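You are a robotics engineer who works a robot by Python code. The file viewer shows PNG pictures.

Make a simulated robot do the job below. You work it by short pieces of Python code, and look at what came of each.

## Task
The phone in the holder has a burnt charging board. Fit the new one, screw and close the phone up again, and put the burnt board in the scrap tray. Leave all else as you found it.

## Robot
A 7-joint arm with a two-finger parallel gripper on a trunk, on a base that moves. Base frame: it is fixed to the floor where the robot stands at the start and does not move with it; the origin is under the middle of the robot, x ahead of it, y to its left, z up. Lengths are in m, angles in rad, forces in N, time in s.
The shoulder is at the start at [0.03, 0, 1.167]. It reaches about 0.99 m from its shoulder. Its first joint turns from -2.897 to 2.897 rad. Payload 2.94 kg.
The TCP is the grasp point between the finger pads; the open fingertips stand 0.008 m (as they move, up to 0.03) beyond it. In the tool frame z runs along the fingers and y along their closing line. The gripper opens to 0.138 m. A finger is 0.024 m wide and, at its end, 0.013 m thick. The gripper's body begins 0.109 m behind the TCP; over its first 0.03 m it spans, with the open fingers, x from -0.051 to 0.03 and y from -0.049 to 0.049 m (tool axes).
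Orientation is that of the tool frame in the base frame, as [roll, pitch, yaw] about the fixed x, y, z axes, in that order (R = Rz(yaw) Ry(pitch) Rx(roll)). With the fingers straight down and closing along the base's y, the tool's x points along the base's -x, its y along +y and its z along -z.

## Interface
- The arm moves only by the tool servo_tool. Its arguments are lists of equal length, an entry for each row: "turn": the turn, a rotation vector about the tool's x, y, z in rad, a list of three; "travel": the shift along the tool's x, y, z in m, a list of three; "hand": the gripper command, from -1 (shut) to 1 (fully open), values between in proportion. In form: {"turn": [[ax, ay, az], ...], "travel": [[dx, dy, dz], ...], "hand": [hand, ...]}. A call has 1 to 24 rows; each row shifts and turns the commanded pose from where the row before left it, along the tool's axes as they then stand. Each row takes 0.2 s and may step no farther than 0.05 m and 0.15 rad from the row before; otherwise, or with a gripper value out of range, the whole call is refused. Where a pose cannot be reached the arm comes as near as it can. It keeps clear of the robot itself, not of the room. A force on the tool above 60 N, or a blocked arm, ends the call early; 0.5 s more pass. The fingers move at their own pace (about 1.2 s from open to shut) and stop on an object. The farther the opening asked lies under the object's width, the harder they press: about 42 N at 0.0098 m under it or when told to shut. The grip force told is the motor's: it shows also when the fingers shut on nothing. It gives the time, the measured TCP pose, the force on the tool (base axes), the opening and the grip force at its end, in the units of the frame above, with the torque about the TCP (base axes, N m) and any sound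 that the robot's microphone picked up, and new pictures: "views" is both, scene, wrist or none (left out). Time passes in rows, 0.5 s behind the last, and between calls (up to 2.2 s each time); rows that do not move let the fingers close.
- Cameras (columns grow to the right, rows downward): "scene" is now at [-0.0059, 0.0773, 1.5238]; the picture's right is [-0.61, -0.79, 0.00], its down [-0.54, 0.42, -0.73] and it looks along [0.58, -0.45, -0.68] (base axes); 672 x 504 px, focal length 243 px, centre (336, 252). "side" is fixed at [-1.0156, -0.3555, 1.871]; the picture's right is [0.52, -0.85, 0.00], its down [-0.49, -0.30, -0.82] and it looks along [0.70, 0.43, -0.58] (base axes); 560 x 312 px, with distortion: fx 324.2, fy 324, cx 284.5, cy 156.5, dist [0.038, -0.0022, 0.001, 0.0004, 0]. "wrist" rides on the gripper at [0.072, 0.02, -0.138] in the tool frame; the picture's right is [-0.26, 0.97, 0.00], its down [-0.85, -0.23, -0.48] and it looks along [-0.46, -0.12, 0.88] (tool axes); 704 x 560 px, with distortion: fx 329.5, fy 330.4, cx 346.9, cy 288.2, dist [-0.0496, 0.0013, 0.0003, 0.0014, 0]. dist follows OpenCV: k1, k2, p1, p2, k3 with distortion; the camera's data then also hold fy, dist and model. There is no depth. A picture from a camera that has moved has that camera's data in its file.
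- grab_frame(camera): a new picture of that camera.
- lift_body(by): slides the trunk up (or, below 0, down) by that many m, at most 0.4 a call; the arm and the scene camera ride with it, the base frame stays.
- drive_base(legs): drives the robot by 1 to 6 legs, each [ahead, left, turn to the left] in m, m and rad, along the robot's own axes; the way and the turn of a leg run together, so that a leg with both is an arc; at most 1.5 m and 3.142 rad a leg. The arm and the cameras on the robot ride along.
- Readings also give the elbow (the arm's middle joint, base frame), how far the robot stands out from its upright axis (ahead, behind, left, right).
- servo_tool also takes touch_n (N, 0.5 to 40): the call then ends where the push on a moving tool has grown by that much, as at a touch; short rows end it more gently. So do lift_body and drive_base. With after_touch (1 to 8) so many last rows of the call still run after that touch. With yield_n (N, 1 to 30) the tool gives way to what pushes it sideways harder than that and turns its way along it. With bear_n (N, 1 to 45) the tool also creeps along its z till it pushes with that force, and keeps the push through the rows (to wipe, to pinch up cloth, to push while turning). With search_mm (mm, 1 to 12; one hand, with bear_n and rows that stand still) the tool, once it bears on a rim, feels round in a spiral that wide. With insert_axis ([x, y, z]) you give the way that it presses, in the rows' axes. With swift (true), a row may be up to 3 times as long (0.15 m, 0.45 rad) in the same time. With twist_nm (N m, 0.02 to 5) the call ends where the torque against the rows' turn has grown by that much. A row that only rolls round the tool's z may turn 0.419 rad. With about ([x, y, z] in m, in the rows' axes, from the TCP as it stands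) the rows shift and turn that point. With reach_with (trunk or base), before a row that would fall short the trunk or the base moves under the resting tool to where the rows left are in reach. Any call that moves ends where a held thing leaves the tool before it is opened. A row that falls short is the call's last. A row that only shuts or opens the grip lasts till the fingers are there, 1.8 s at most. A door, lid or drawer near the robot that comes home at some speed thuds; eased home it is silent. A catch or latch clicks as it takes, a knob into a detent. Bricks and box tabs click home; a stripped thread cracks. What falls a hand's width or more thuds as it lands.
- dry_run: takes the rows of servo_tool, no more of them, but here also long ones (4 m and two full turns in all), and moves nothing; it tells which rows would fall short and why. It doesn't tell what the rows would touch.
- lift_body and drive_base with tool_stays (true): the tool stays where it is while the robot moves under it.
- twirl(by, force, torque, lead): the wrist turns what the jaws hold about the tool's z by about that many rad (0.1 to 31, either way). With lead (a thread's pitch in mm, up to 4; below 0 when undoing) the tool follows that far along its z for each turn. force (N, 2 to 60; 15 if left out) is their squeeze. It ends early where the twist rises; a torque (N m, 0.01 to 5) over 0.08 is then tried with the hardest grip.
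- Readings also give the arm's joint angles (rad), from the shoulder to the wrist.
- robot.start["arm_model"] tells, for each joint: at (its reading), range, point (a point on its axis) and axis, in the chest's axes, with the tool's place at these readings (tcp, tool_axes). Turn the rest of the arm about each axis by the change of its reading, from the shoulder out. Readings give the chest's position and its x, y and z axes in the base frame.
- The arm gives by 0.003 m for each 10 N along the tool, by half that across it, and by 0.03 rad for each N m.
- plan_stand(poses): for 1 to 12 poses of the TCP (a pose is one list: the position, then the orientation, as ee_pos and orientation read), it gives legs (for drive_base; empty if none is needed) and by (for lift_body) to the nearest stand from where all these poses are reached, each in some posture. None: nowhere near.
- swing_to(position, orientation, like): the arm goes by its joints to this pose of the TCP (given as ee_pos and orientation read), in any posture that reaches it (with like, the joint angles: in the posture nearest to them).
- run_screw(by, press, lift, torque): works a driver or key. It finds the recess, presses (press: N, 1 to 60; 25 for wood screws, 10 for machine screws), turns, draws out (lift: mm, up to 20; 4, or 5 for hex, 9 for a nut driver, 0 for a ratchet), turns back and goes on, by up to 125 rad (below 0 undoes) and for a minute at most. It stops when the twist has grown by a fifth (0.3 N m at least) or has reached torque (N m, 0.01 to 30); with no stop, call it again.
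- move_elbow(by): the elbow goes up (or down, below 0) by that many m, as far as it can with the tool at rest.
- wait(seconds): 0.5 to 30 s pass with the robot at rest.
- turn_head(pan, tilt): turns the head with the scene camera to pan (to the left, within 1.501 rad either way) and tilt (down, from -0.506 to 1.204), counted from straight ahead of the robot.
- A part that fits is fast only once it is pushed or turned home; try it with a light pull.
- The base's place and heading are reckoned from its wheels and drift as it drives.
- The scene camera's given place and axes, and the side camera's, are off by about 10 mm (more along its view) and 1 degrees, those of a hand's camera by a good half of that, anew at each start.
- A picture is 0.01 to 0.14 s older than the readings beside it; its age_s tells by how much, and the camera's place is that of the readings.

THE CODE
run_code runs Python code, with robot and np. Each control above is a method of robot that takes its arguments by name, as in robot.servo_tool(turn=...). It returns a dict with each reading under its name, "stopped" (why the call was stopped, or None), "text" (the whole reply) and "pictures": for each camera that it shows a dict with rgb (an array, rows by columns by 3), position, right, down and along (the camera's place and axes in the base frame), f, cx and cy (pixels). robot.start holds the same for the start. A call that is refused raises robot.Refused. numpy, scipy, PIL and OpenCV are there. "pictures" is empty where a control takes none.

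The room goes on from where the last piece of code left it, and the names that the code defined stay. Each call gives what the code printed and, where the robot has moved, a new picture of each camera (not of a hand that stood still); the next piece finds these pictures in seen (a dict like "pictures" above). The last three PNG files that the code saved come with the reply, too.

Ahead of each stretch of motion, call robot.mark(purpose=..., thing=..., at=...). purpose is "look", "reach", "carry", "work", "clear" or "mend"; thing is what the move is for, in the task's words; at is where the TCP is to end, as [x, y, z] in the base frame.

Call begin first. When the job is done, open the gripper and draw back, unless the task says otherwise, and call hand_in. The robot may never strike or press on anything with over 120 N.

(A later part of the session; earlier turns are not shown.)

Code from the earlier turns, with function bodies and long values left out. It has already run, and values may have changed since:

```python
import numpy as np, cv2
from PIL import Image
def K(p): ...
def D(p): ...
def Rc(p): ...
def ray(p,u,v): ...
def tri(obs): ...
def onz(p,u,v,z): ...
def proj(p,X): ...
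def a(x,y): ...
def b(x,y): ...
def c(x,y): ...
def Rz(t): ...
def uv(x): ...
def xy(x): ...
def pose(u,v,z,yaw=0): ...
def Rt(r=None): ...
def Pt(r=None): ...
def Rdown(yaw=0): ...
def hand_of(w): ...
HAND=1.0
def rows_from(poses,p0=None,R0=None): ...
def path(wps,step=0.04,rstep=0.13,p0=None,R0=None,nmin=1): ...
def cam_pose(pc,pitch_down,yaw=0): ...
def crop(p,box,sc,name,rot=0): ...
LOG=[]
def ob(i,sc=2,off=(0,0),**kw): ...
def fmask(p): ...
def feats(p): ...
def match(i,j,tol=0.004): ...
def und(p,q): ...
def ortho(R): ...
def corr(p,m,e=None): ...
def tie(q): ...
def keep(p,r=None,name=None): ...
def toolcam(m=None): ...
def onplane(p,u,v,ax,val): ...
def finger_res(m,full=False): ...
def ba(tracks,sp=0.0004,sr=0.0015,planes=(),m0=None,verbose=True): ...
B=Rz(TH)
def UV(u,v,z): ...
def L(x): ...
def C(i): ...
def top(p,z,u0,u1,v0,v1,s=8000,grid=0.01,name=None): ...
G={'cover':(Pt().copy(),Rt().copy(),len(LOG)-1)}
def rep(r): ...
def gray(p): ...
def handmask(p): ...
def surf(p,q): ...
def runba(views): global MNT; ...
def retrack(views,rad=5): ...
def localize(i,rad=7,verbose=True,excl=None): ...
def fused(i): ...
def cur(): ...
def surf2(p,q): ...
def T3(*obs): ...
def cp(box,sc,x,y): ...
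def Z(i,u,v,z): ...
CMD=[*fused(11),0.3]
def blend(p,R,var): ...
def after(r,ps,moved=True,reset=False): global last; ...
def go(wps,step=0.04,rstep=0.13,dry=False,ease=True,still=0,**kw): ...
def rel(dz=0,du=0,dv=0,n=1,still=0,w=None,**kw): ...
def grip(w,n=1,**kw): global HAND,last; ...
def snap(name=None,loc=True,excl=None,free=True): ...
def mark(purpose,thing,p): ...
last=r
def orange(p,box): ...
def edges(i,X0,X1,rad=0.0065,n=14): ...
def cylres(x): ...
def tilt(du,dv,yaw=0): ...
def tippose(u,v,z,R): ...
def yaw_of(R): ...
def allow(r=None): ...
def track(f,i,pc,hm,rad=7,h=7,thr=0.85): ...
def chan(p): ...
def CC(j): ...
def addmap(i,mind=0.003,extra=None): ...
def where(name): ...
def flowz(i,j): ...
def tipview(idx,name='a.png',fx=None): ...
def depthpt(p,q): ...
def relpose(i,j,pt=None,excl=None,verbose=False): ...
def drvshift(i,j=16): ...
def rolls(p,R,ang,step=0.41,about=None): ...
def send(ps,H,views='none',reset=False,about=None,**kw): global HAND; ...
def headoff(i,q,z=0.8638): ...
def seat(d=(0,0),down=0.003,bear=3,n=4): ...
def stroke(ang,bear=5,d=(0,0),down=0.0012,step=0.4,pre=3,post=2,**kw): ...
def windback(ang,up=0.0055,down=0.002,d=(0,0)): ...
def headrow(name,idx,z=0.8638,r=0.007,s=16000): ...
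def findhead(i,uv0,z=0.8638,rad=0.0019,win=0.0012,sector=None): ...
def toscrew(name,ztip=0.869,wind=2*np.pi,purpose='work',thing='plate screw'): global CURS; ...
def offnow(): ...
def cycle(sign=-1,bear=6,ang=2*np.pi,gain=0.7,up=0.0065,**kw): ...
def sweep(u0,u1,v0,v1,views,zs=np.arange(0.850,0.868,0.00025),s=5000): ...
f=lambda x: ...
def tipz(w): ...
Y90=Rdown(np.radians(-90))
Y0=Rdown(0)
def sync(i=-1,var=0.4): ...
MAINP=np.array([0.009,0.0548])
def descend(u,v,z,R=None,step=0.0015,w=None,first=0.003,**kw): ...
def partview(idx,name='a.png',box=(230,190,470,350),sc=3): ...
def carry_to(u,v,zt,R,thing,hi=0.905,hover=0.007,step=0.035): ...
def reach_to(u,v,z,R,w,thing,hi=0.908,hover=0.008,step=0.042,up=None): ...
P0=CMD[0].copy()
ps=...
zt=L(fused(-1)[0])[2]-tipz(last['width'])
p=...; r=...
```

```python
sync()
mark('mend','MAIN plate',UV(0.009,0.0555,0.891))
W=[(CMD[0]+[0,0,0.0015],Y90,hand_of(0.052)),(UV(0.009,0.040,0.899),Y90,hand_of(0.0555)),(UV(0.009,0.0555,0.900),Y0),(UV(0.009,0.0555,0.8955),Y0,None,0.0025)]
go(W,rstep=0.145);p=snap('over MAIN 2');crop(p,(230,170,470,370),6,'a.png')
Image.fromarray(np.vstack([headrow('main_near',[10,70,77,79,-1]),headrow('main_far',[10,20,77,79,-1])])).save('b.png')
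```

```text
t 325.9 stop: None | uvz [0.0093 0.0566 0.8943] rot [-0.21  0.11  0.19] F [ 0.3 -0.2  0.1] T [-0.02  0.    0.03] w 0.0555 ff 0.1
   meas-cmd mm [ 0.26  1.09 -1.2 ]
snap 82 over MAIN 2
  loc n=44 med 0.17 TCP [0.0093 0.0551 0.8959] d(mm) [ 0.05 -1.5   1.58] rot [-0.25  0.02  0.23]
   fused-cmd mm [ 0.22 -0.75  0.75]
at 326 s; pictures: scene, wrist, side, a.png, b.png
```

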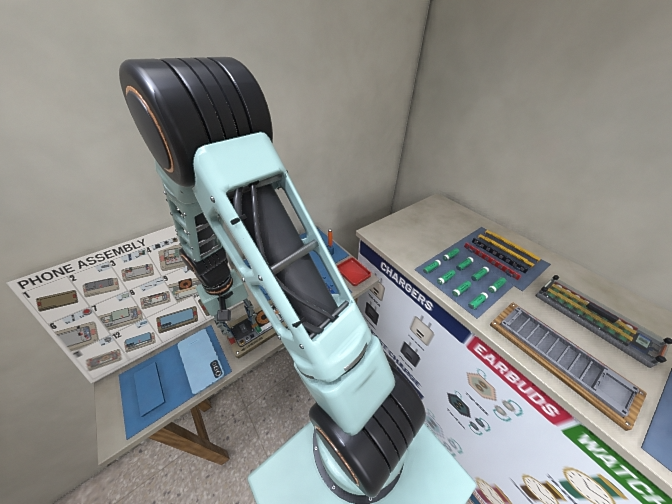

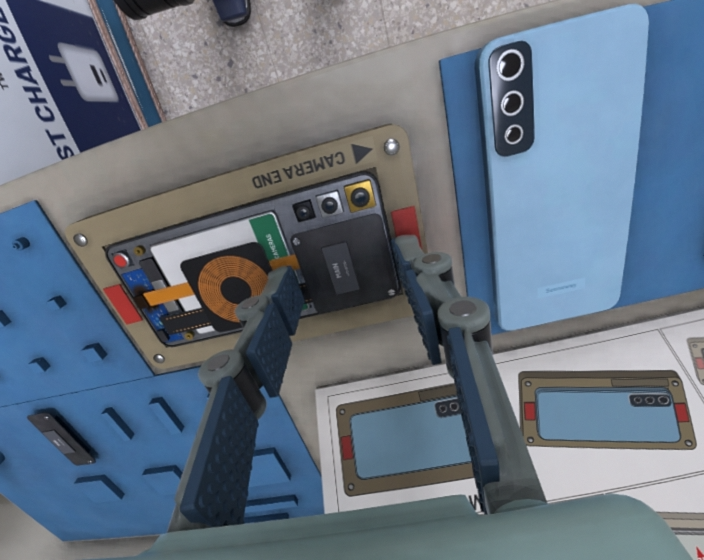

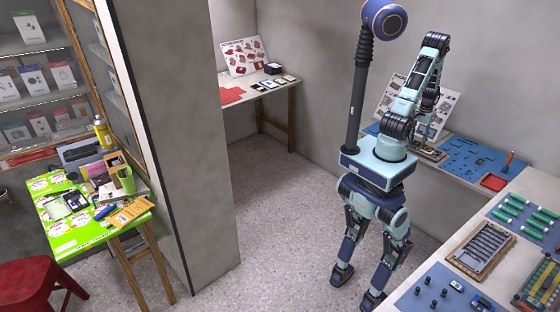

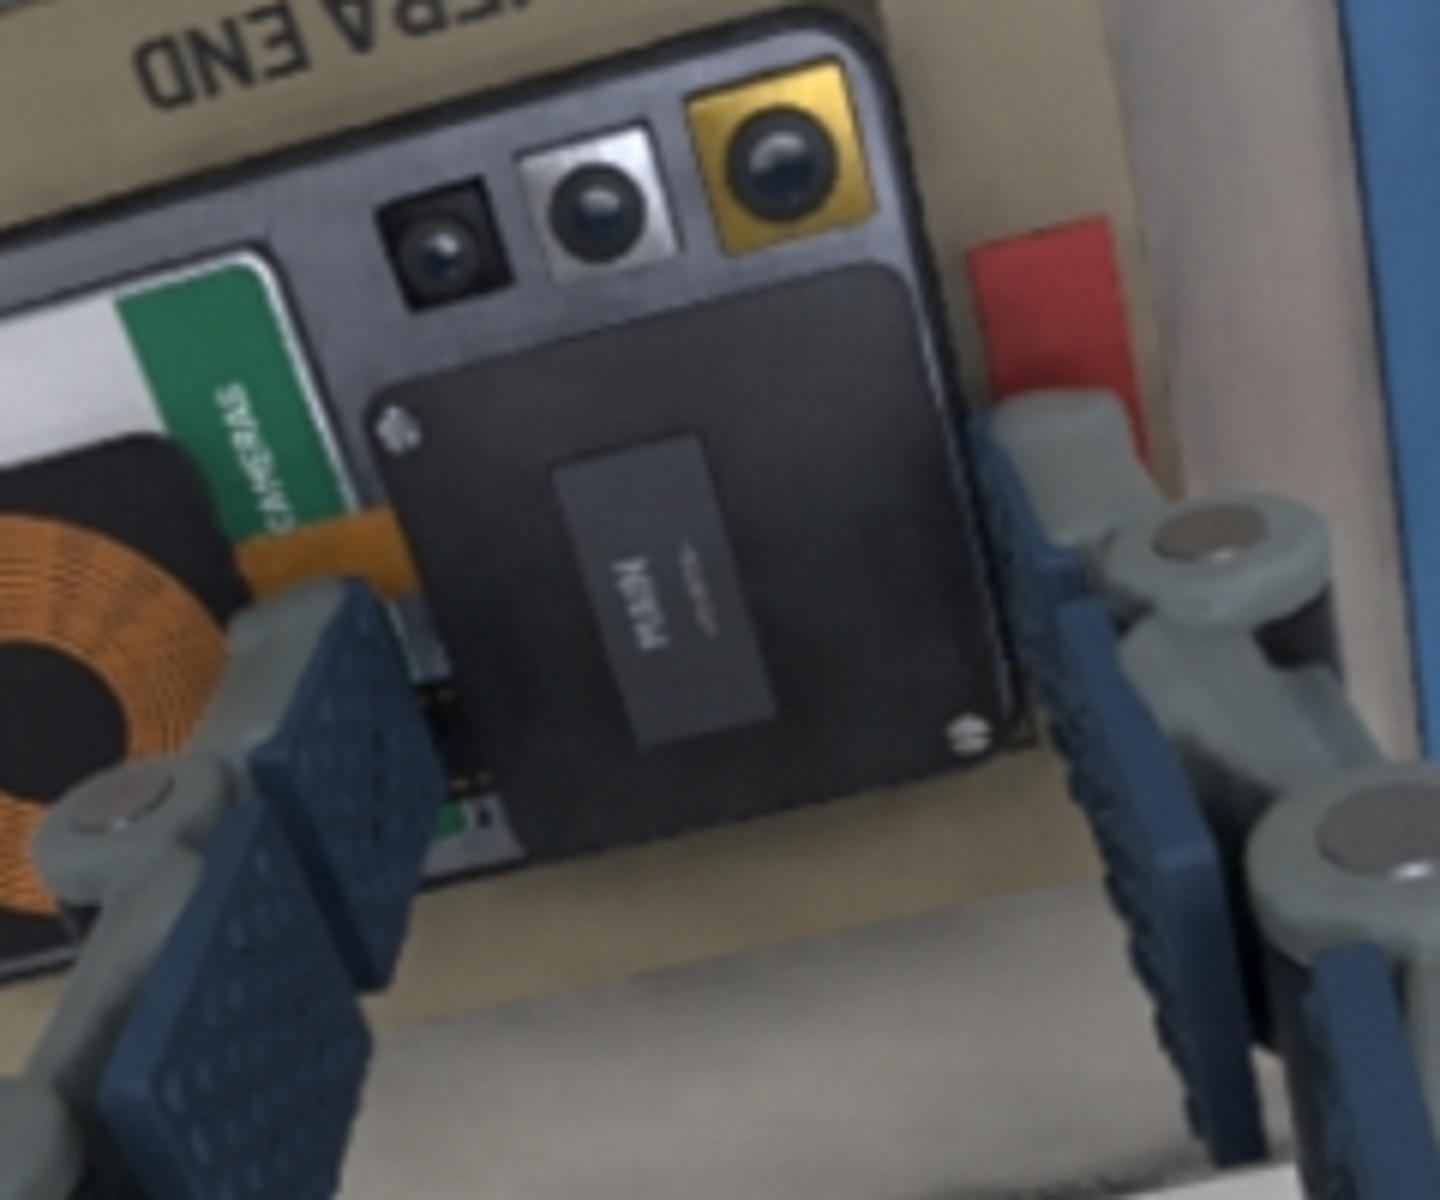

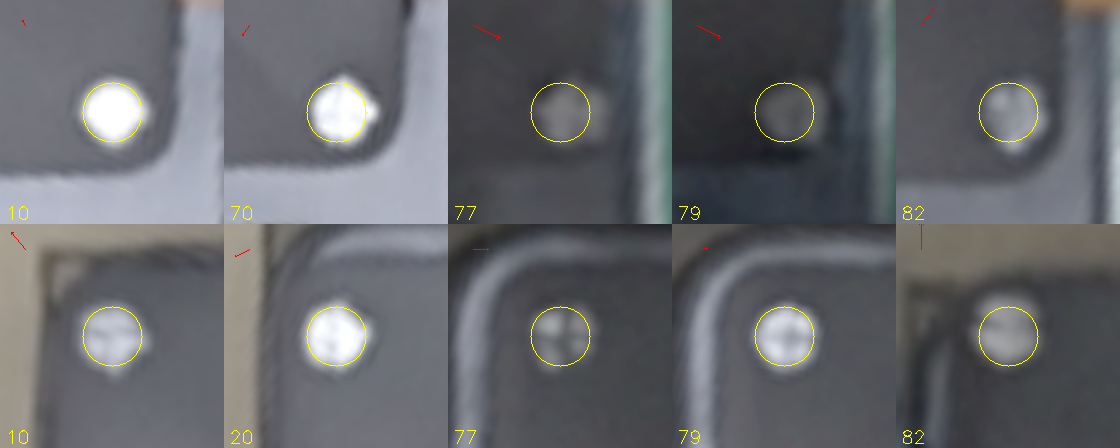

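```python
sync()
mark('reach','MAIN plate',UV(0.009,0.0555,0.8905))
r=descend(0.009,0.0558,0.888,Y0,first=0.002,step=0.0007,touch_n=2);p=snap('MAIN touch 3');zt=L(fused(-1)[0])[2]-tipz(last['width']);print('tip z',zt)
if zt<0.8618:
    dv=MAINP[1]-L(fused(-1)[0])[1]
    r=rel(0,dv=float(np.clip(dv,-0.001,0.001)),n=1,w=0.0515) if False else r
    r=grip(0.0465,2);p=snap('MAIN gripped');G['main']=len(LOG)-1;print('tip z',L(fused(-1)[0])[2]-tipz(last['width']))
crop(p,(230,170,470,370),6,'a.png')
```

```text
t 327.7 stop: stopped in row 7: the force on the tool changed by as much as was asked; the commanded pose now lies on the row's line, as far along as the tool got | uvz [0.0079 0.0567 0.8909] rot [ 0.15 -0.23  0.13] F [ 0.4 -0.3  0.1] T [-0.04 -0.02 -0.02] w 0.0555 ff 0.4
snap 83 MAIN touch 3
  loc n=44 med 0.18 TCP [0.0086 0.0563 0.8906] d(mm) [ 0.76 -0.38 -0.25] rot [ 0.13 -0.27  0.1 ]
   fused-cmd mm [-0.37  0.51 -0.25]
tip z 0.8613474339299282
t 328.5 stop: None | uvz [0.0089 0.0565 0.8917] rot [ 0.03 -0.23  0.13] F [-0.5 -1.3  4. ] T [-0.08  0.02  0.03] w 0.0462 ff 0.2
   > mean force: [-0.22, -0.9, 2.62]
snap 84 MAIN gripped
  loc n=42 med 0.13 TCP [0.0084 0.0557 0.8918] d(mm) [-0.44 -0.72  0.12] rot [ 0.   -0.23  0.1 ]
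   fused-cmd mm [-0.57 -0.05  0.92]
tip z 0.8622075672450564
at 329 s; pictures: scene, wrist, side, a.png
```

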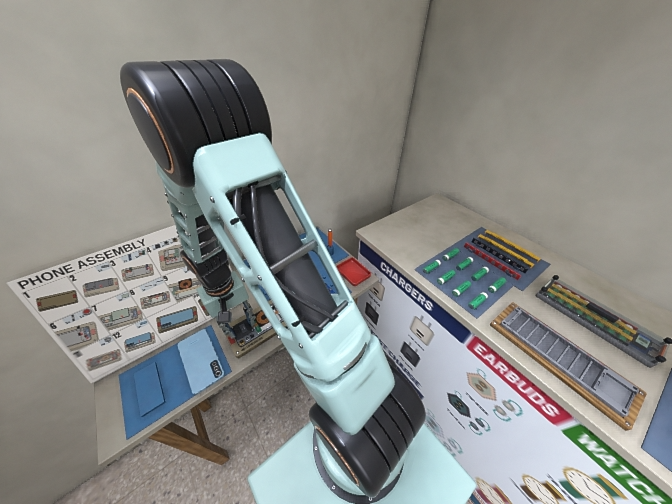

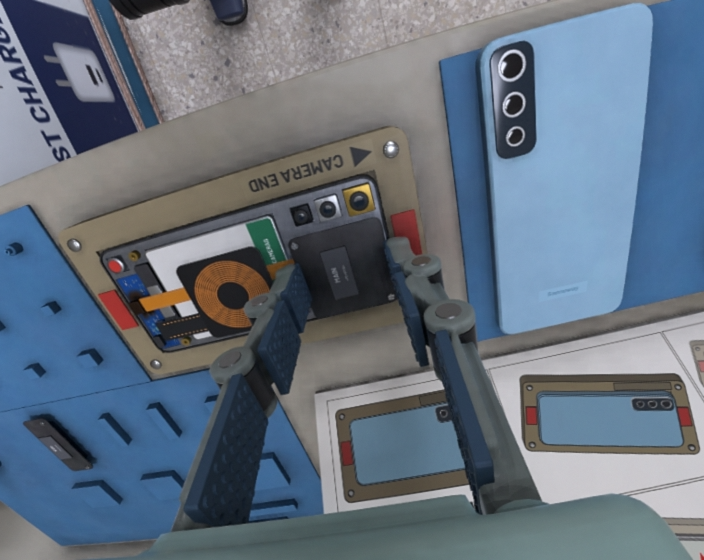

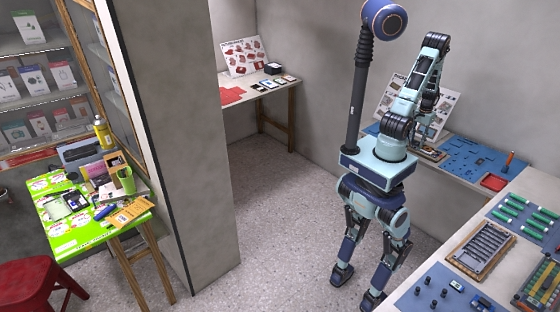

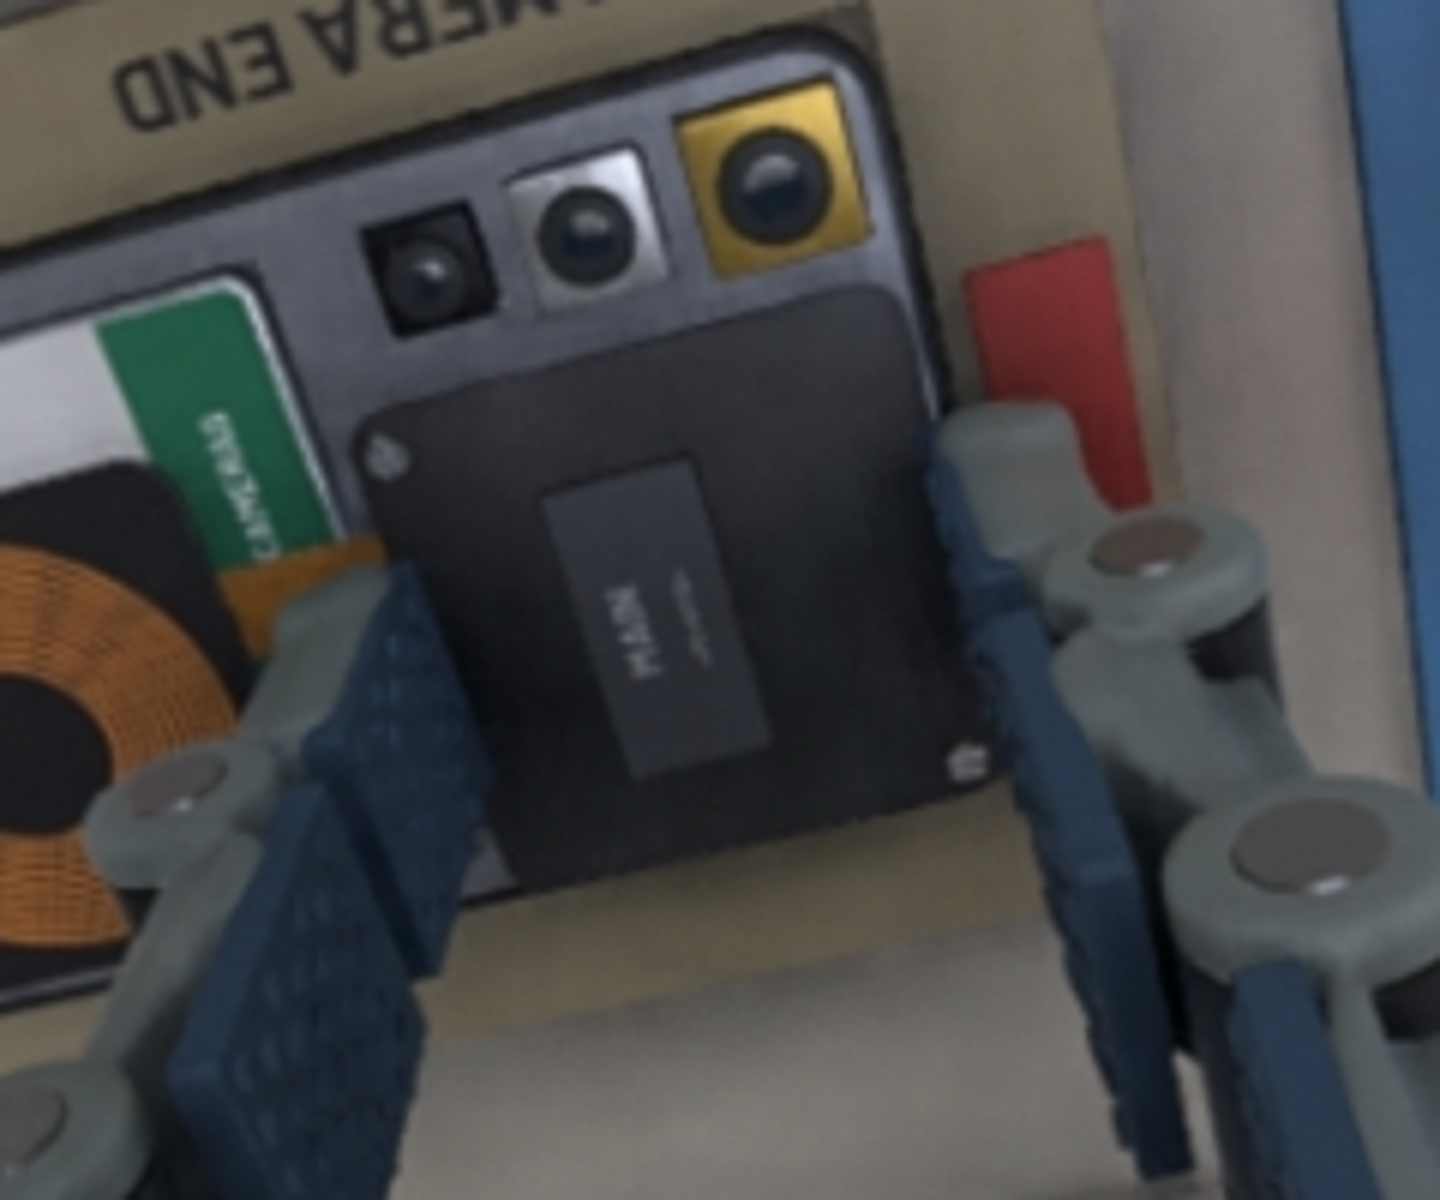

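```python
def prof(i,sg,x=0.012,s=22000):
    tc=toolcam();w=LOG[i]['w']/2;zt=tipz(LOG[i]['w'])
    yy=sg*(w+np.arange(-0.006,0.022,1/s));zz=zt+np.arange(-0.018,0.008,1/s)
    Zg,Yg=np.meshgrid(zz,yy,indexing='ij');q=proj(tc,np.c_[np.full(Yg.size,x),Yg.ravel(),Zg.ravel()]).reshape(*Yg.shape,2).astype('f4')
    im=cv2.remap(LOG[i]['rgb'],q[...,0],q[...,1],cv2.INTER_CUBIC);im=(255*(im/255.)**0.7).astype('u1')
    cv2.line(im,(0,int(0.018*s)),(im.shape[1],int(0.018*s)),(255,255,0),1);cv2.line(im,(int(0.006*s),0),(int(0.006*s),im.shape[0]),(255,255,0),1);cv2.line(im,(int(0.019*s),0),(int(0.019*s),im.shape[0]),(255,0,0),1)
    return im
Image.fromarray(np.vstack([np.hstack([prof(i,1),prof(i,-1)]) for i in(70,11)])).save('a.png')
crop(LOG[0],(470,215,570,320),11,'b.png');crop(LOG[0],(150,290,240,390),11,'c.png')
```

```text
at 329 s; pictures: a.png, b.png, c.png
```

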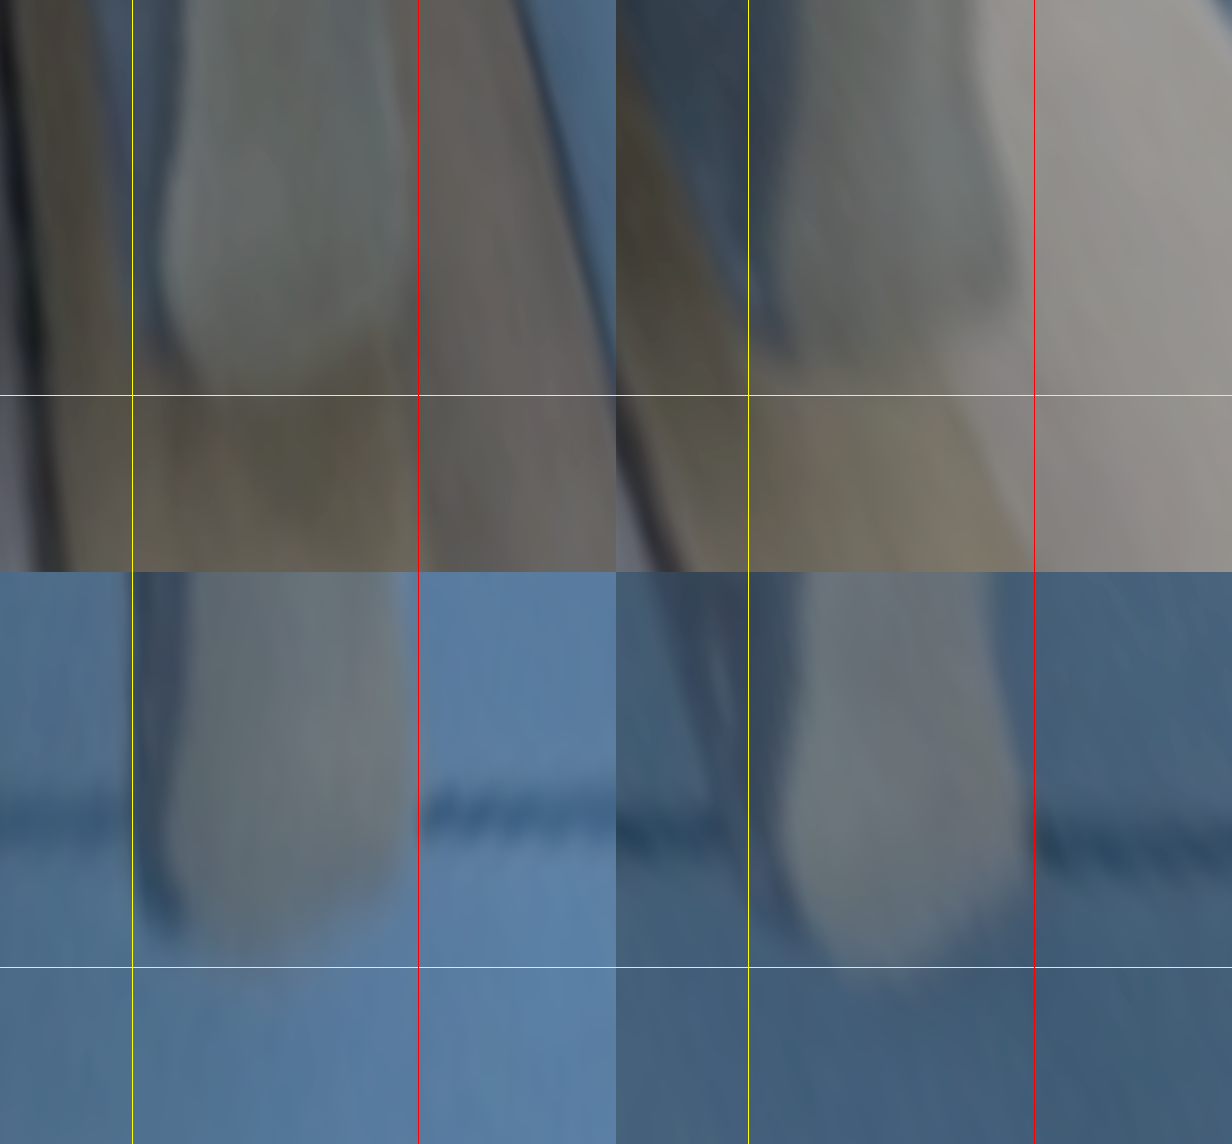

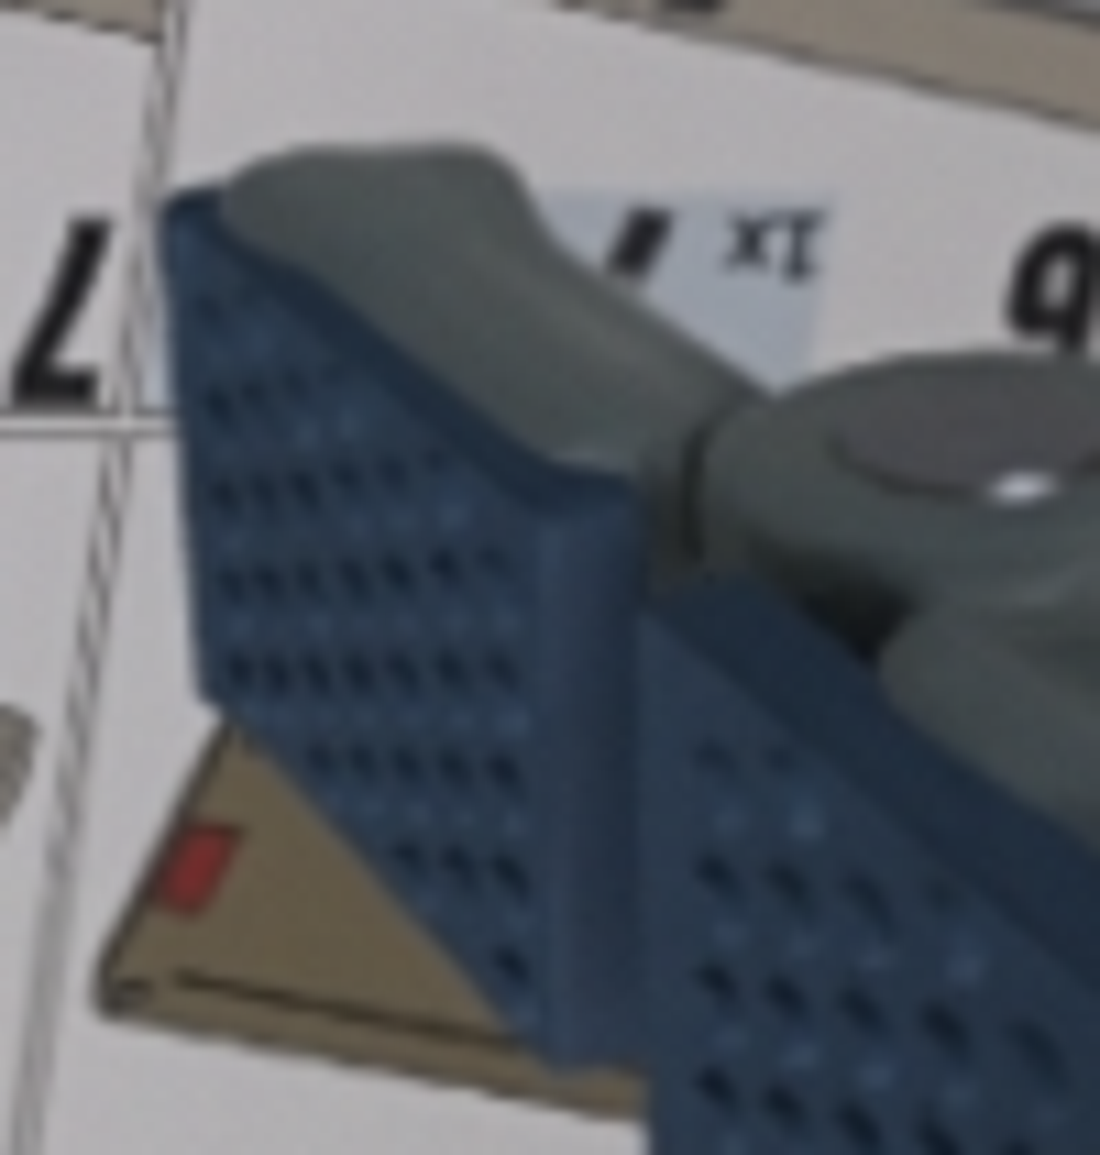

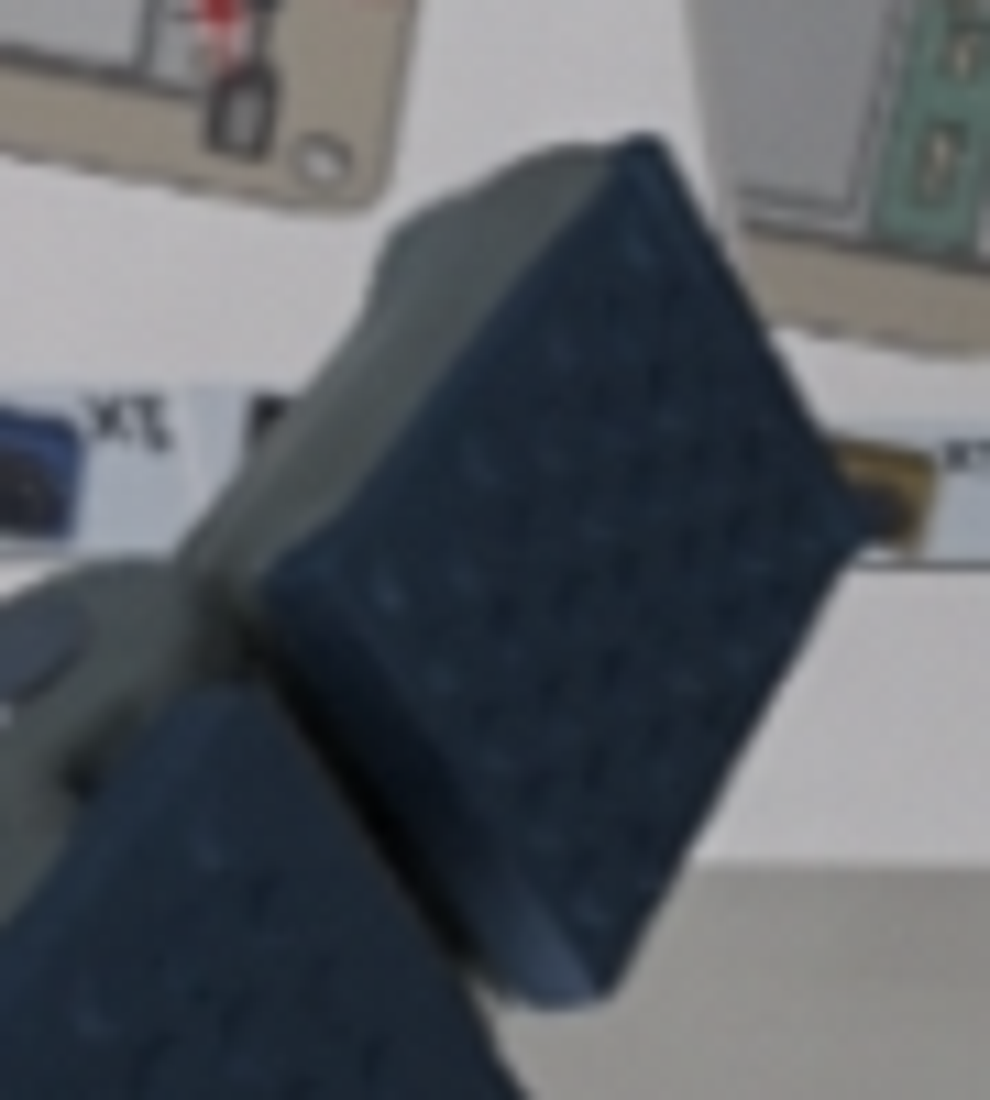

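```python
MAINP=np.array([0.0093,0.0551])
def tz(i=-1): return round(L(fused(i)[0])[2]-tipz(LOG[i]['w']),5)
sync()
mark('mend','MAIN plate',UV(*MAINP,0.8903))
P1=UV(*MAINP,0)*[1,1,0]+[0,0,CMD[0][2]]
r=send([(CMD[0]+[0,0,0.0006],CMD[1]),(P1+[0,0,0.0006],CMD[1]),(P1+[0,0,0.0006],CMD[1])],[hand_of(0.0555)]*3)
r=rel(-0.001,n=1,still=4,bear_n=3);p=snap('MAIN bear');print('tip z',tz())
crop(p,(230,170,470,370),6,'a.png')
```

```text
t 329.5 stop: None | uvz [0.0105 0.0567 0.8905] rot [ 0.44  0.17 -0.1 ] F [ 0.  -0.8  0.9] T [-0.02  0.03  0.01] w 0.0557 ff 0.0
   meas-cmd mm [ 1.19  1.55 -1.92]
t 330.7 stop: None | uvz [0.0106 0.0568 0.8901] rot [0.09 0.06 0.13] F [-0.2  0.4  2.7] T [-0.07  0.01  0.  ] w 0.0557 ff 0.3
   > mean force: [-0.37, 0.51, 3.87]
snap 85 MAIN bear
  loc n=43 med 0.18 TCP [0.0097 0.0559 0.8904] d(mm) [-0.85 -0.92  0.34] rot [0.11 0.12 0.11]
   fused-cmd mm [ 0.05  0.29 -0.4 ]
tip z 0.86114
at 331 s; pictures: scene, wrist, side, a.png
```

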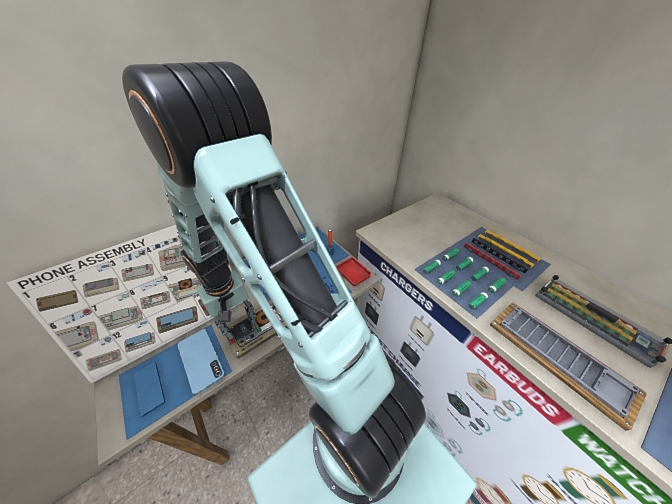

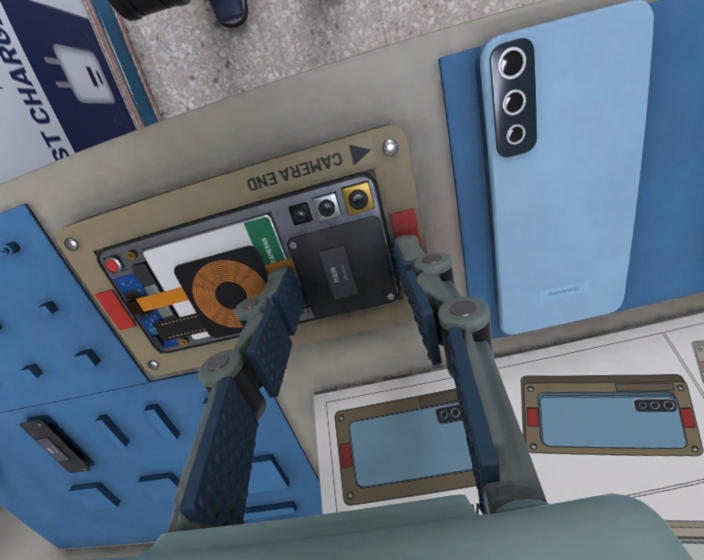

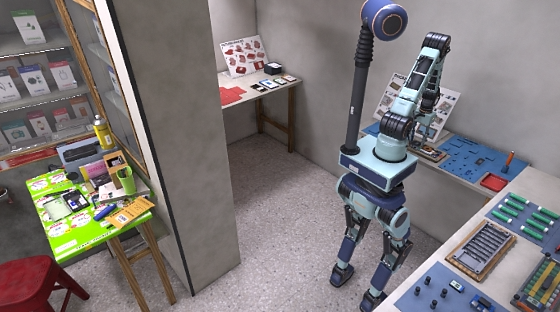

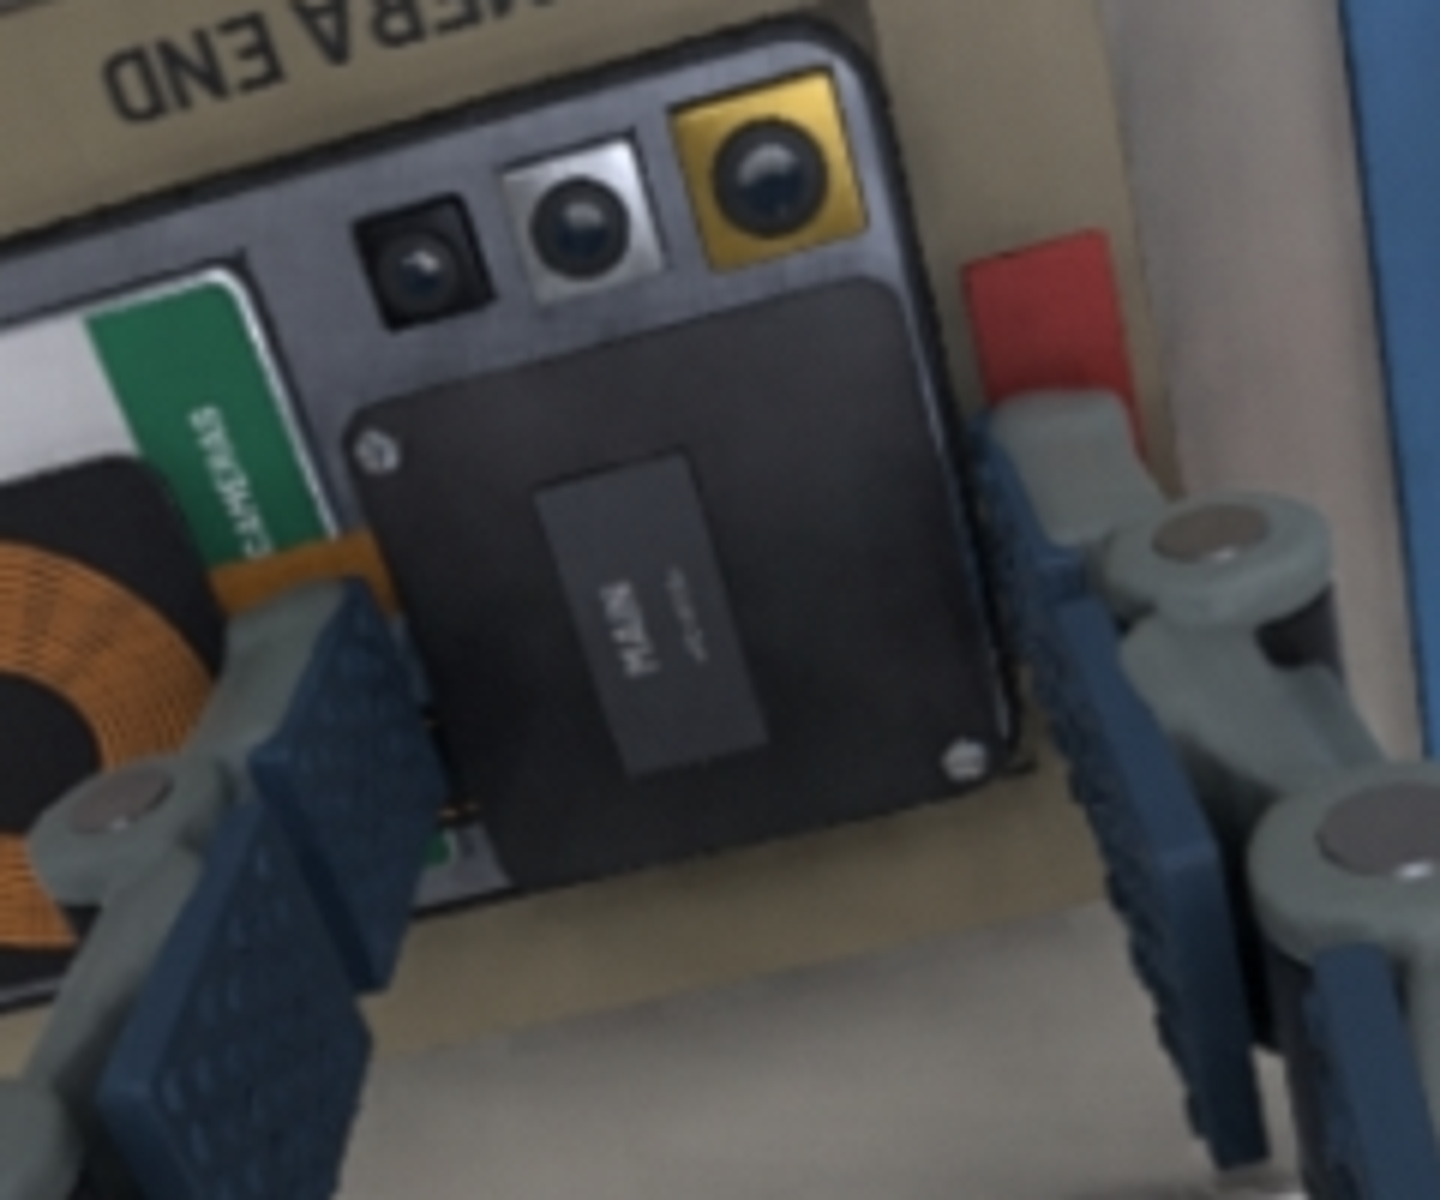

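```python
def withpads(i,z,u0,u1,v0,v1,s=12000,grid=0.005):
    im=top(C(i),z,u0,u1,v0,v1,s,grid);im=(255*(im/255.)**0.75).astype('u1');Pf,Rf=fused(i);w=LOG[i]['w']/2;zt=tipz(LOG[i]['w'])
    for sg in(1,-1):
        pts=[L(Pf+Rf@np.array([x,sg*(w+y),zt])) for x,y in((.012,0),(-.012,0),(-.012,.013),(.012,.013))]
        cv2.polylines(im,[np.array([[(v1-p_[1])*s,(u1-p_[0])*s] for p_ in pts]).round().astype('i4')],True,(255,0,0),1)
    return im
Image.fromarray(withpads(85,0.8622,-0.025,0.045,0.005,0.10,14000)).save('a.png')
Image.fromarray(withpads(84,0.8622,-0.025,0.045,0.005,0.10,14000)).save('b.png')
```

```text
at 331 s; pictures: a.png, b.png
```

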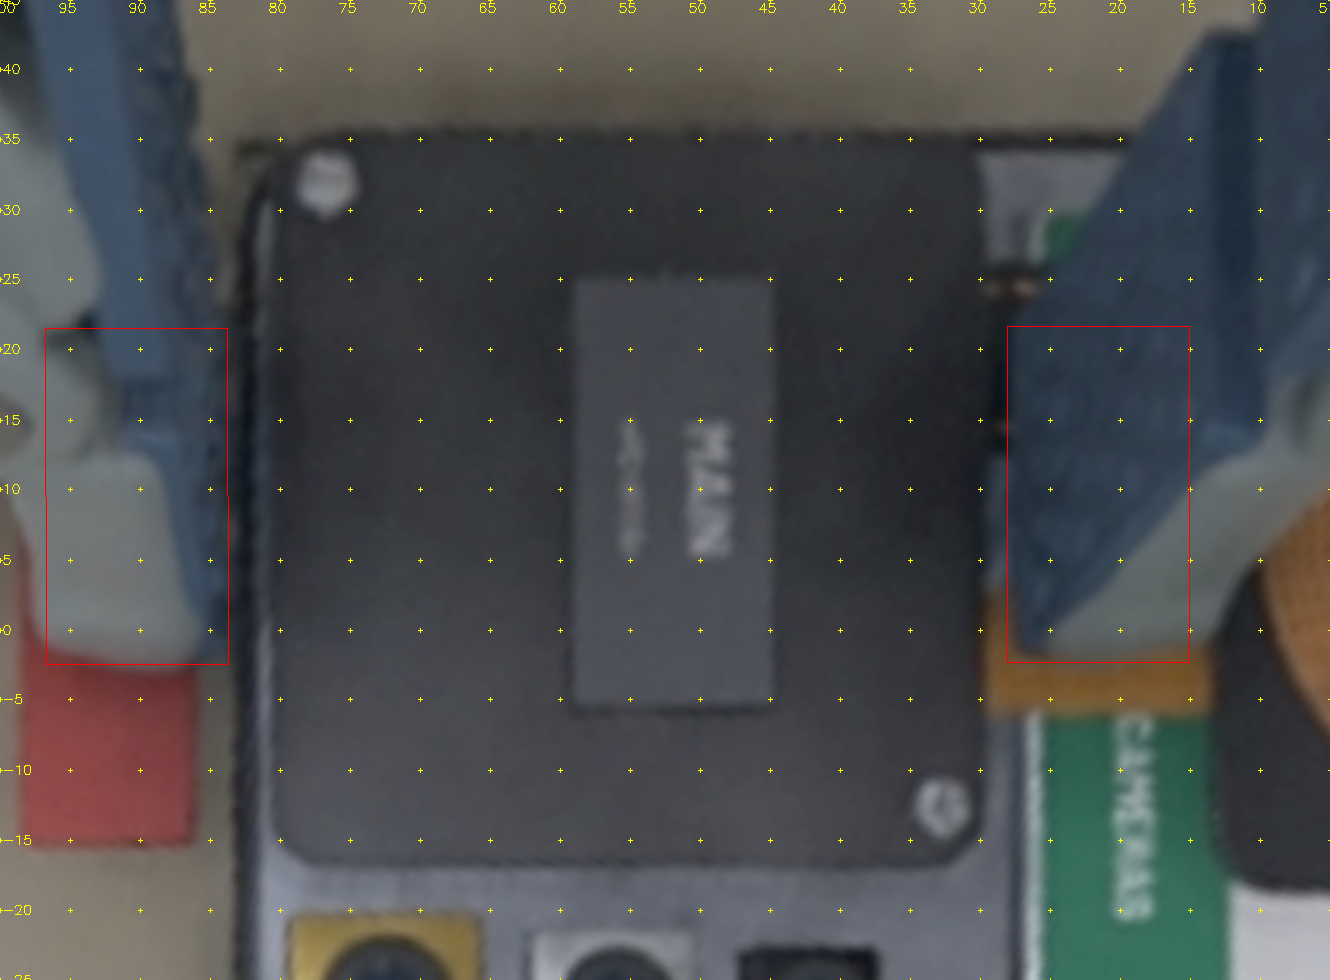

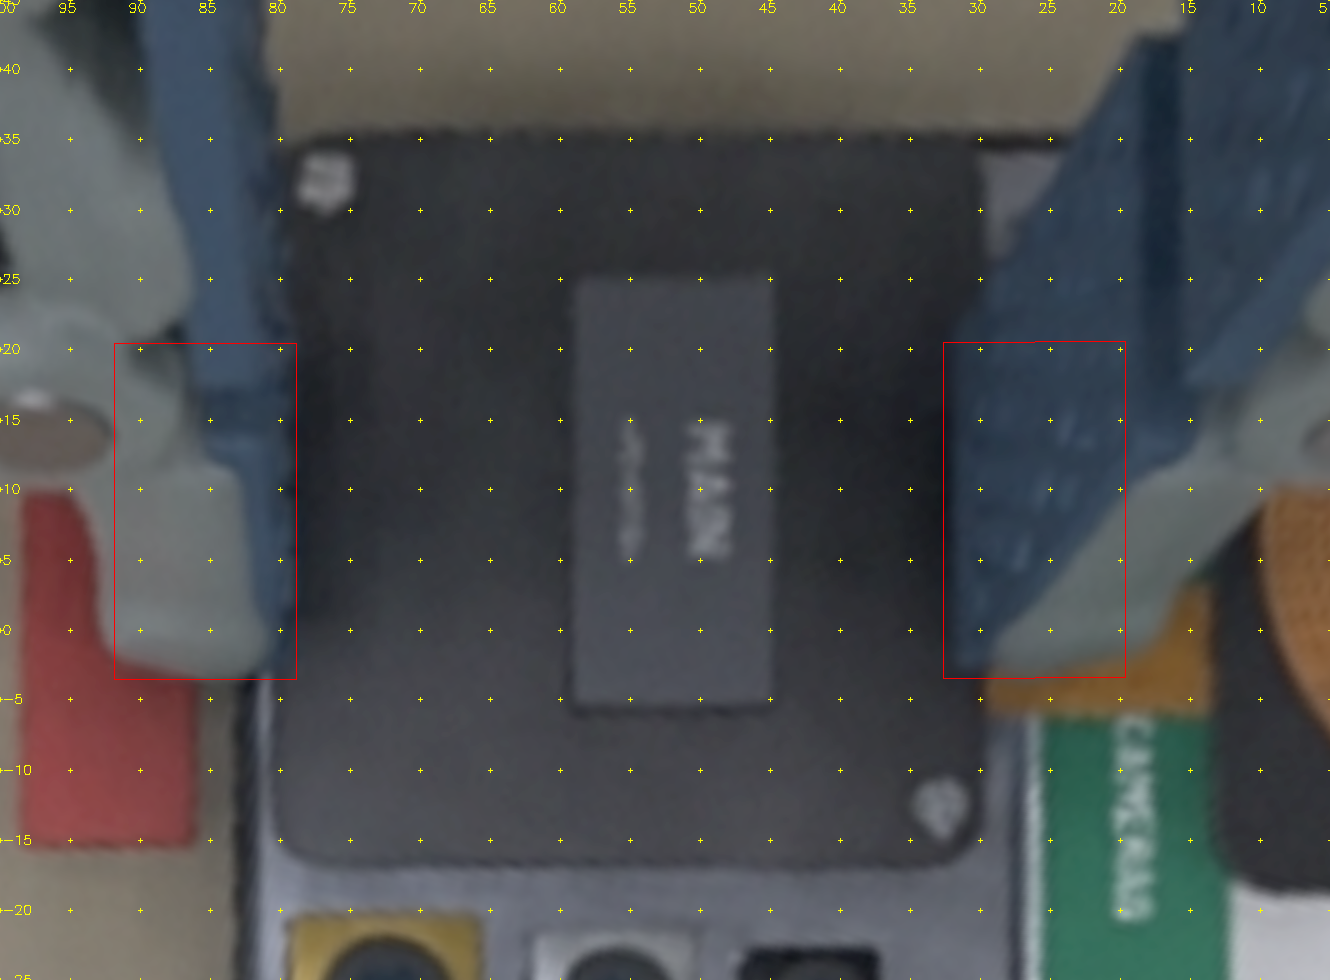

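```python
def pinch(w,du=0,dv=0,bear=4,n=5,still=2):
    w0=last['width'];P1=CMD[0]+B@np.array([du,dv,0]);ps=[((CMD[0]+P1)/2,CMD[1])]+[(P1,CMD[1])]*(n-1+still)
    H=[hand_of(w0+(w-w0)*min(1,(k+1)/n)) for k in range(n+still)]
    return send(ps,H,**({'bear_n':bear} if bear else {}))
r=pinch(0.0487,dv=-0.001);p=snap('MAIN pinch');print('tip z',tz())
Image.fromarray(withpads(-1,0.8622,-0.025,0.045,0.005,0.10,14000)).save('a.png')
```

```text
t 333.0 stop: None | uvz [0.0096 0.0553 0.8909] rot [ 0.26  0.11 -0.22] F [-0.2  1.1  1.5] T [0. 0. 0.] w 0.0512 ff 0.1
   > mean force: [-0.14, -0.17, 4.07]
   meas-cmd mm [-0.02  0.78  0.06]
snap 86 MAIN pinch
  loc n=43 med 0.14 TCP [0.0099 0.0546 0.891 ] d(mm) [ 0.21 -0.71  0.06] rot [ 0.15  0.08 -0.24]
   fused-cmd mm [ 0.2  -0.14  0.1 ]
tip z 0.86147
at 333 s; pictures: scene, wrist, side, a.png
```

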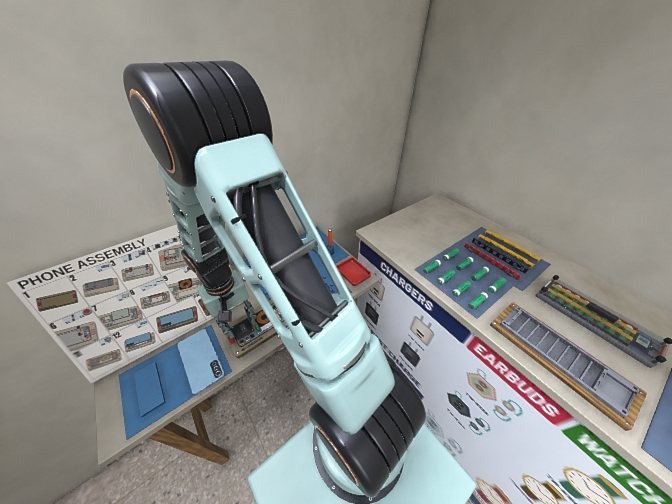

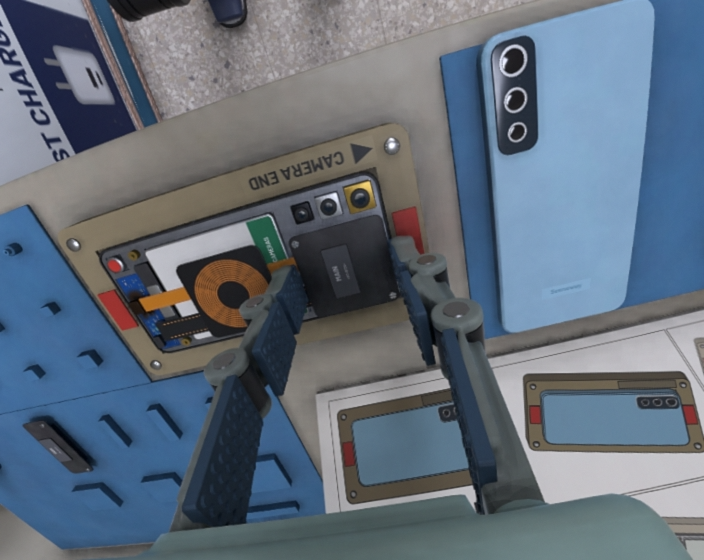

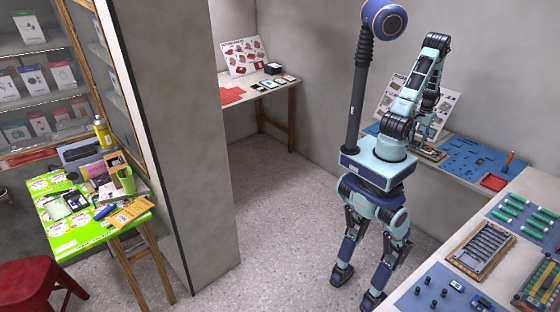

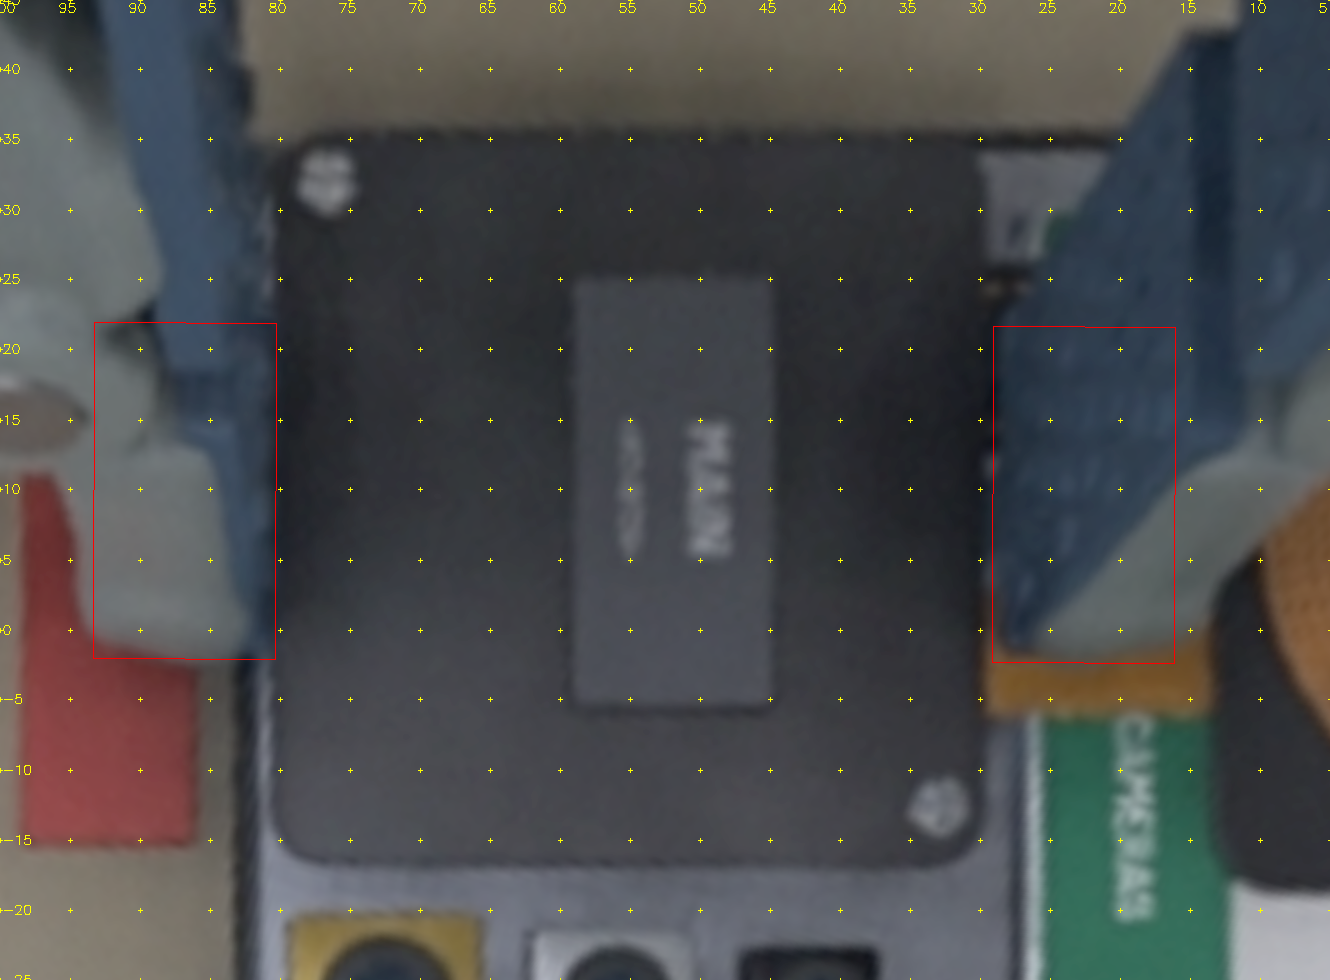

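```python
r=send([(CMD[0],CMD[1])]*3,[hand_of(0.0482)]*3,bear_n=4);p=snap('MAIN pinch 2');print('tip z',tz())
Image.fromarray(withpads(-1,0.8622,-0.025,0.045,0.005,0.10,14000)).save('a.png')
```

```text
t 333.8 stop: None | uvz [0.0096 0.0557 0.8913] rot [ 0.26  0.11 -0.22] F [-0.5 -0.3  7.2] T [0.   0.02 0.02] w 0.0492 ff 1.7
   > mean force: [-0.29, 0.22, 4.16]
snap 87 MAIN pinch 2
  loc n=44 med 0.18 TCP [0.0099 0.055  0.8913] d(mm) [ 0.27 -0.7  -0.03] rot [ 0.08 -0.02 -0.21]
   fused-cmd mm [0.26 0.19 0.42]
tip z 0.86173
at 334 s; pictures: scene, wrist, side, a.png
```

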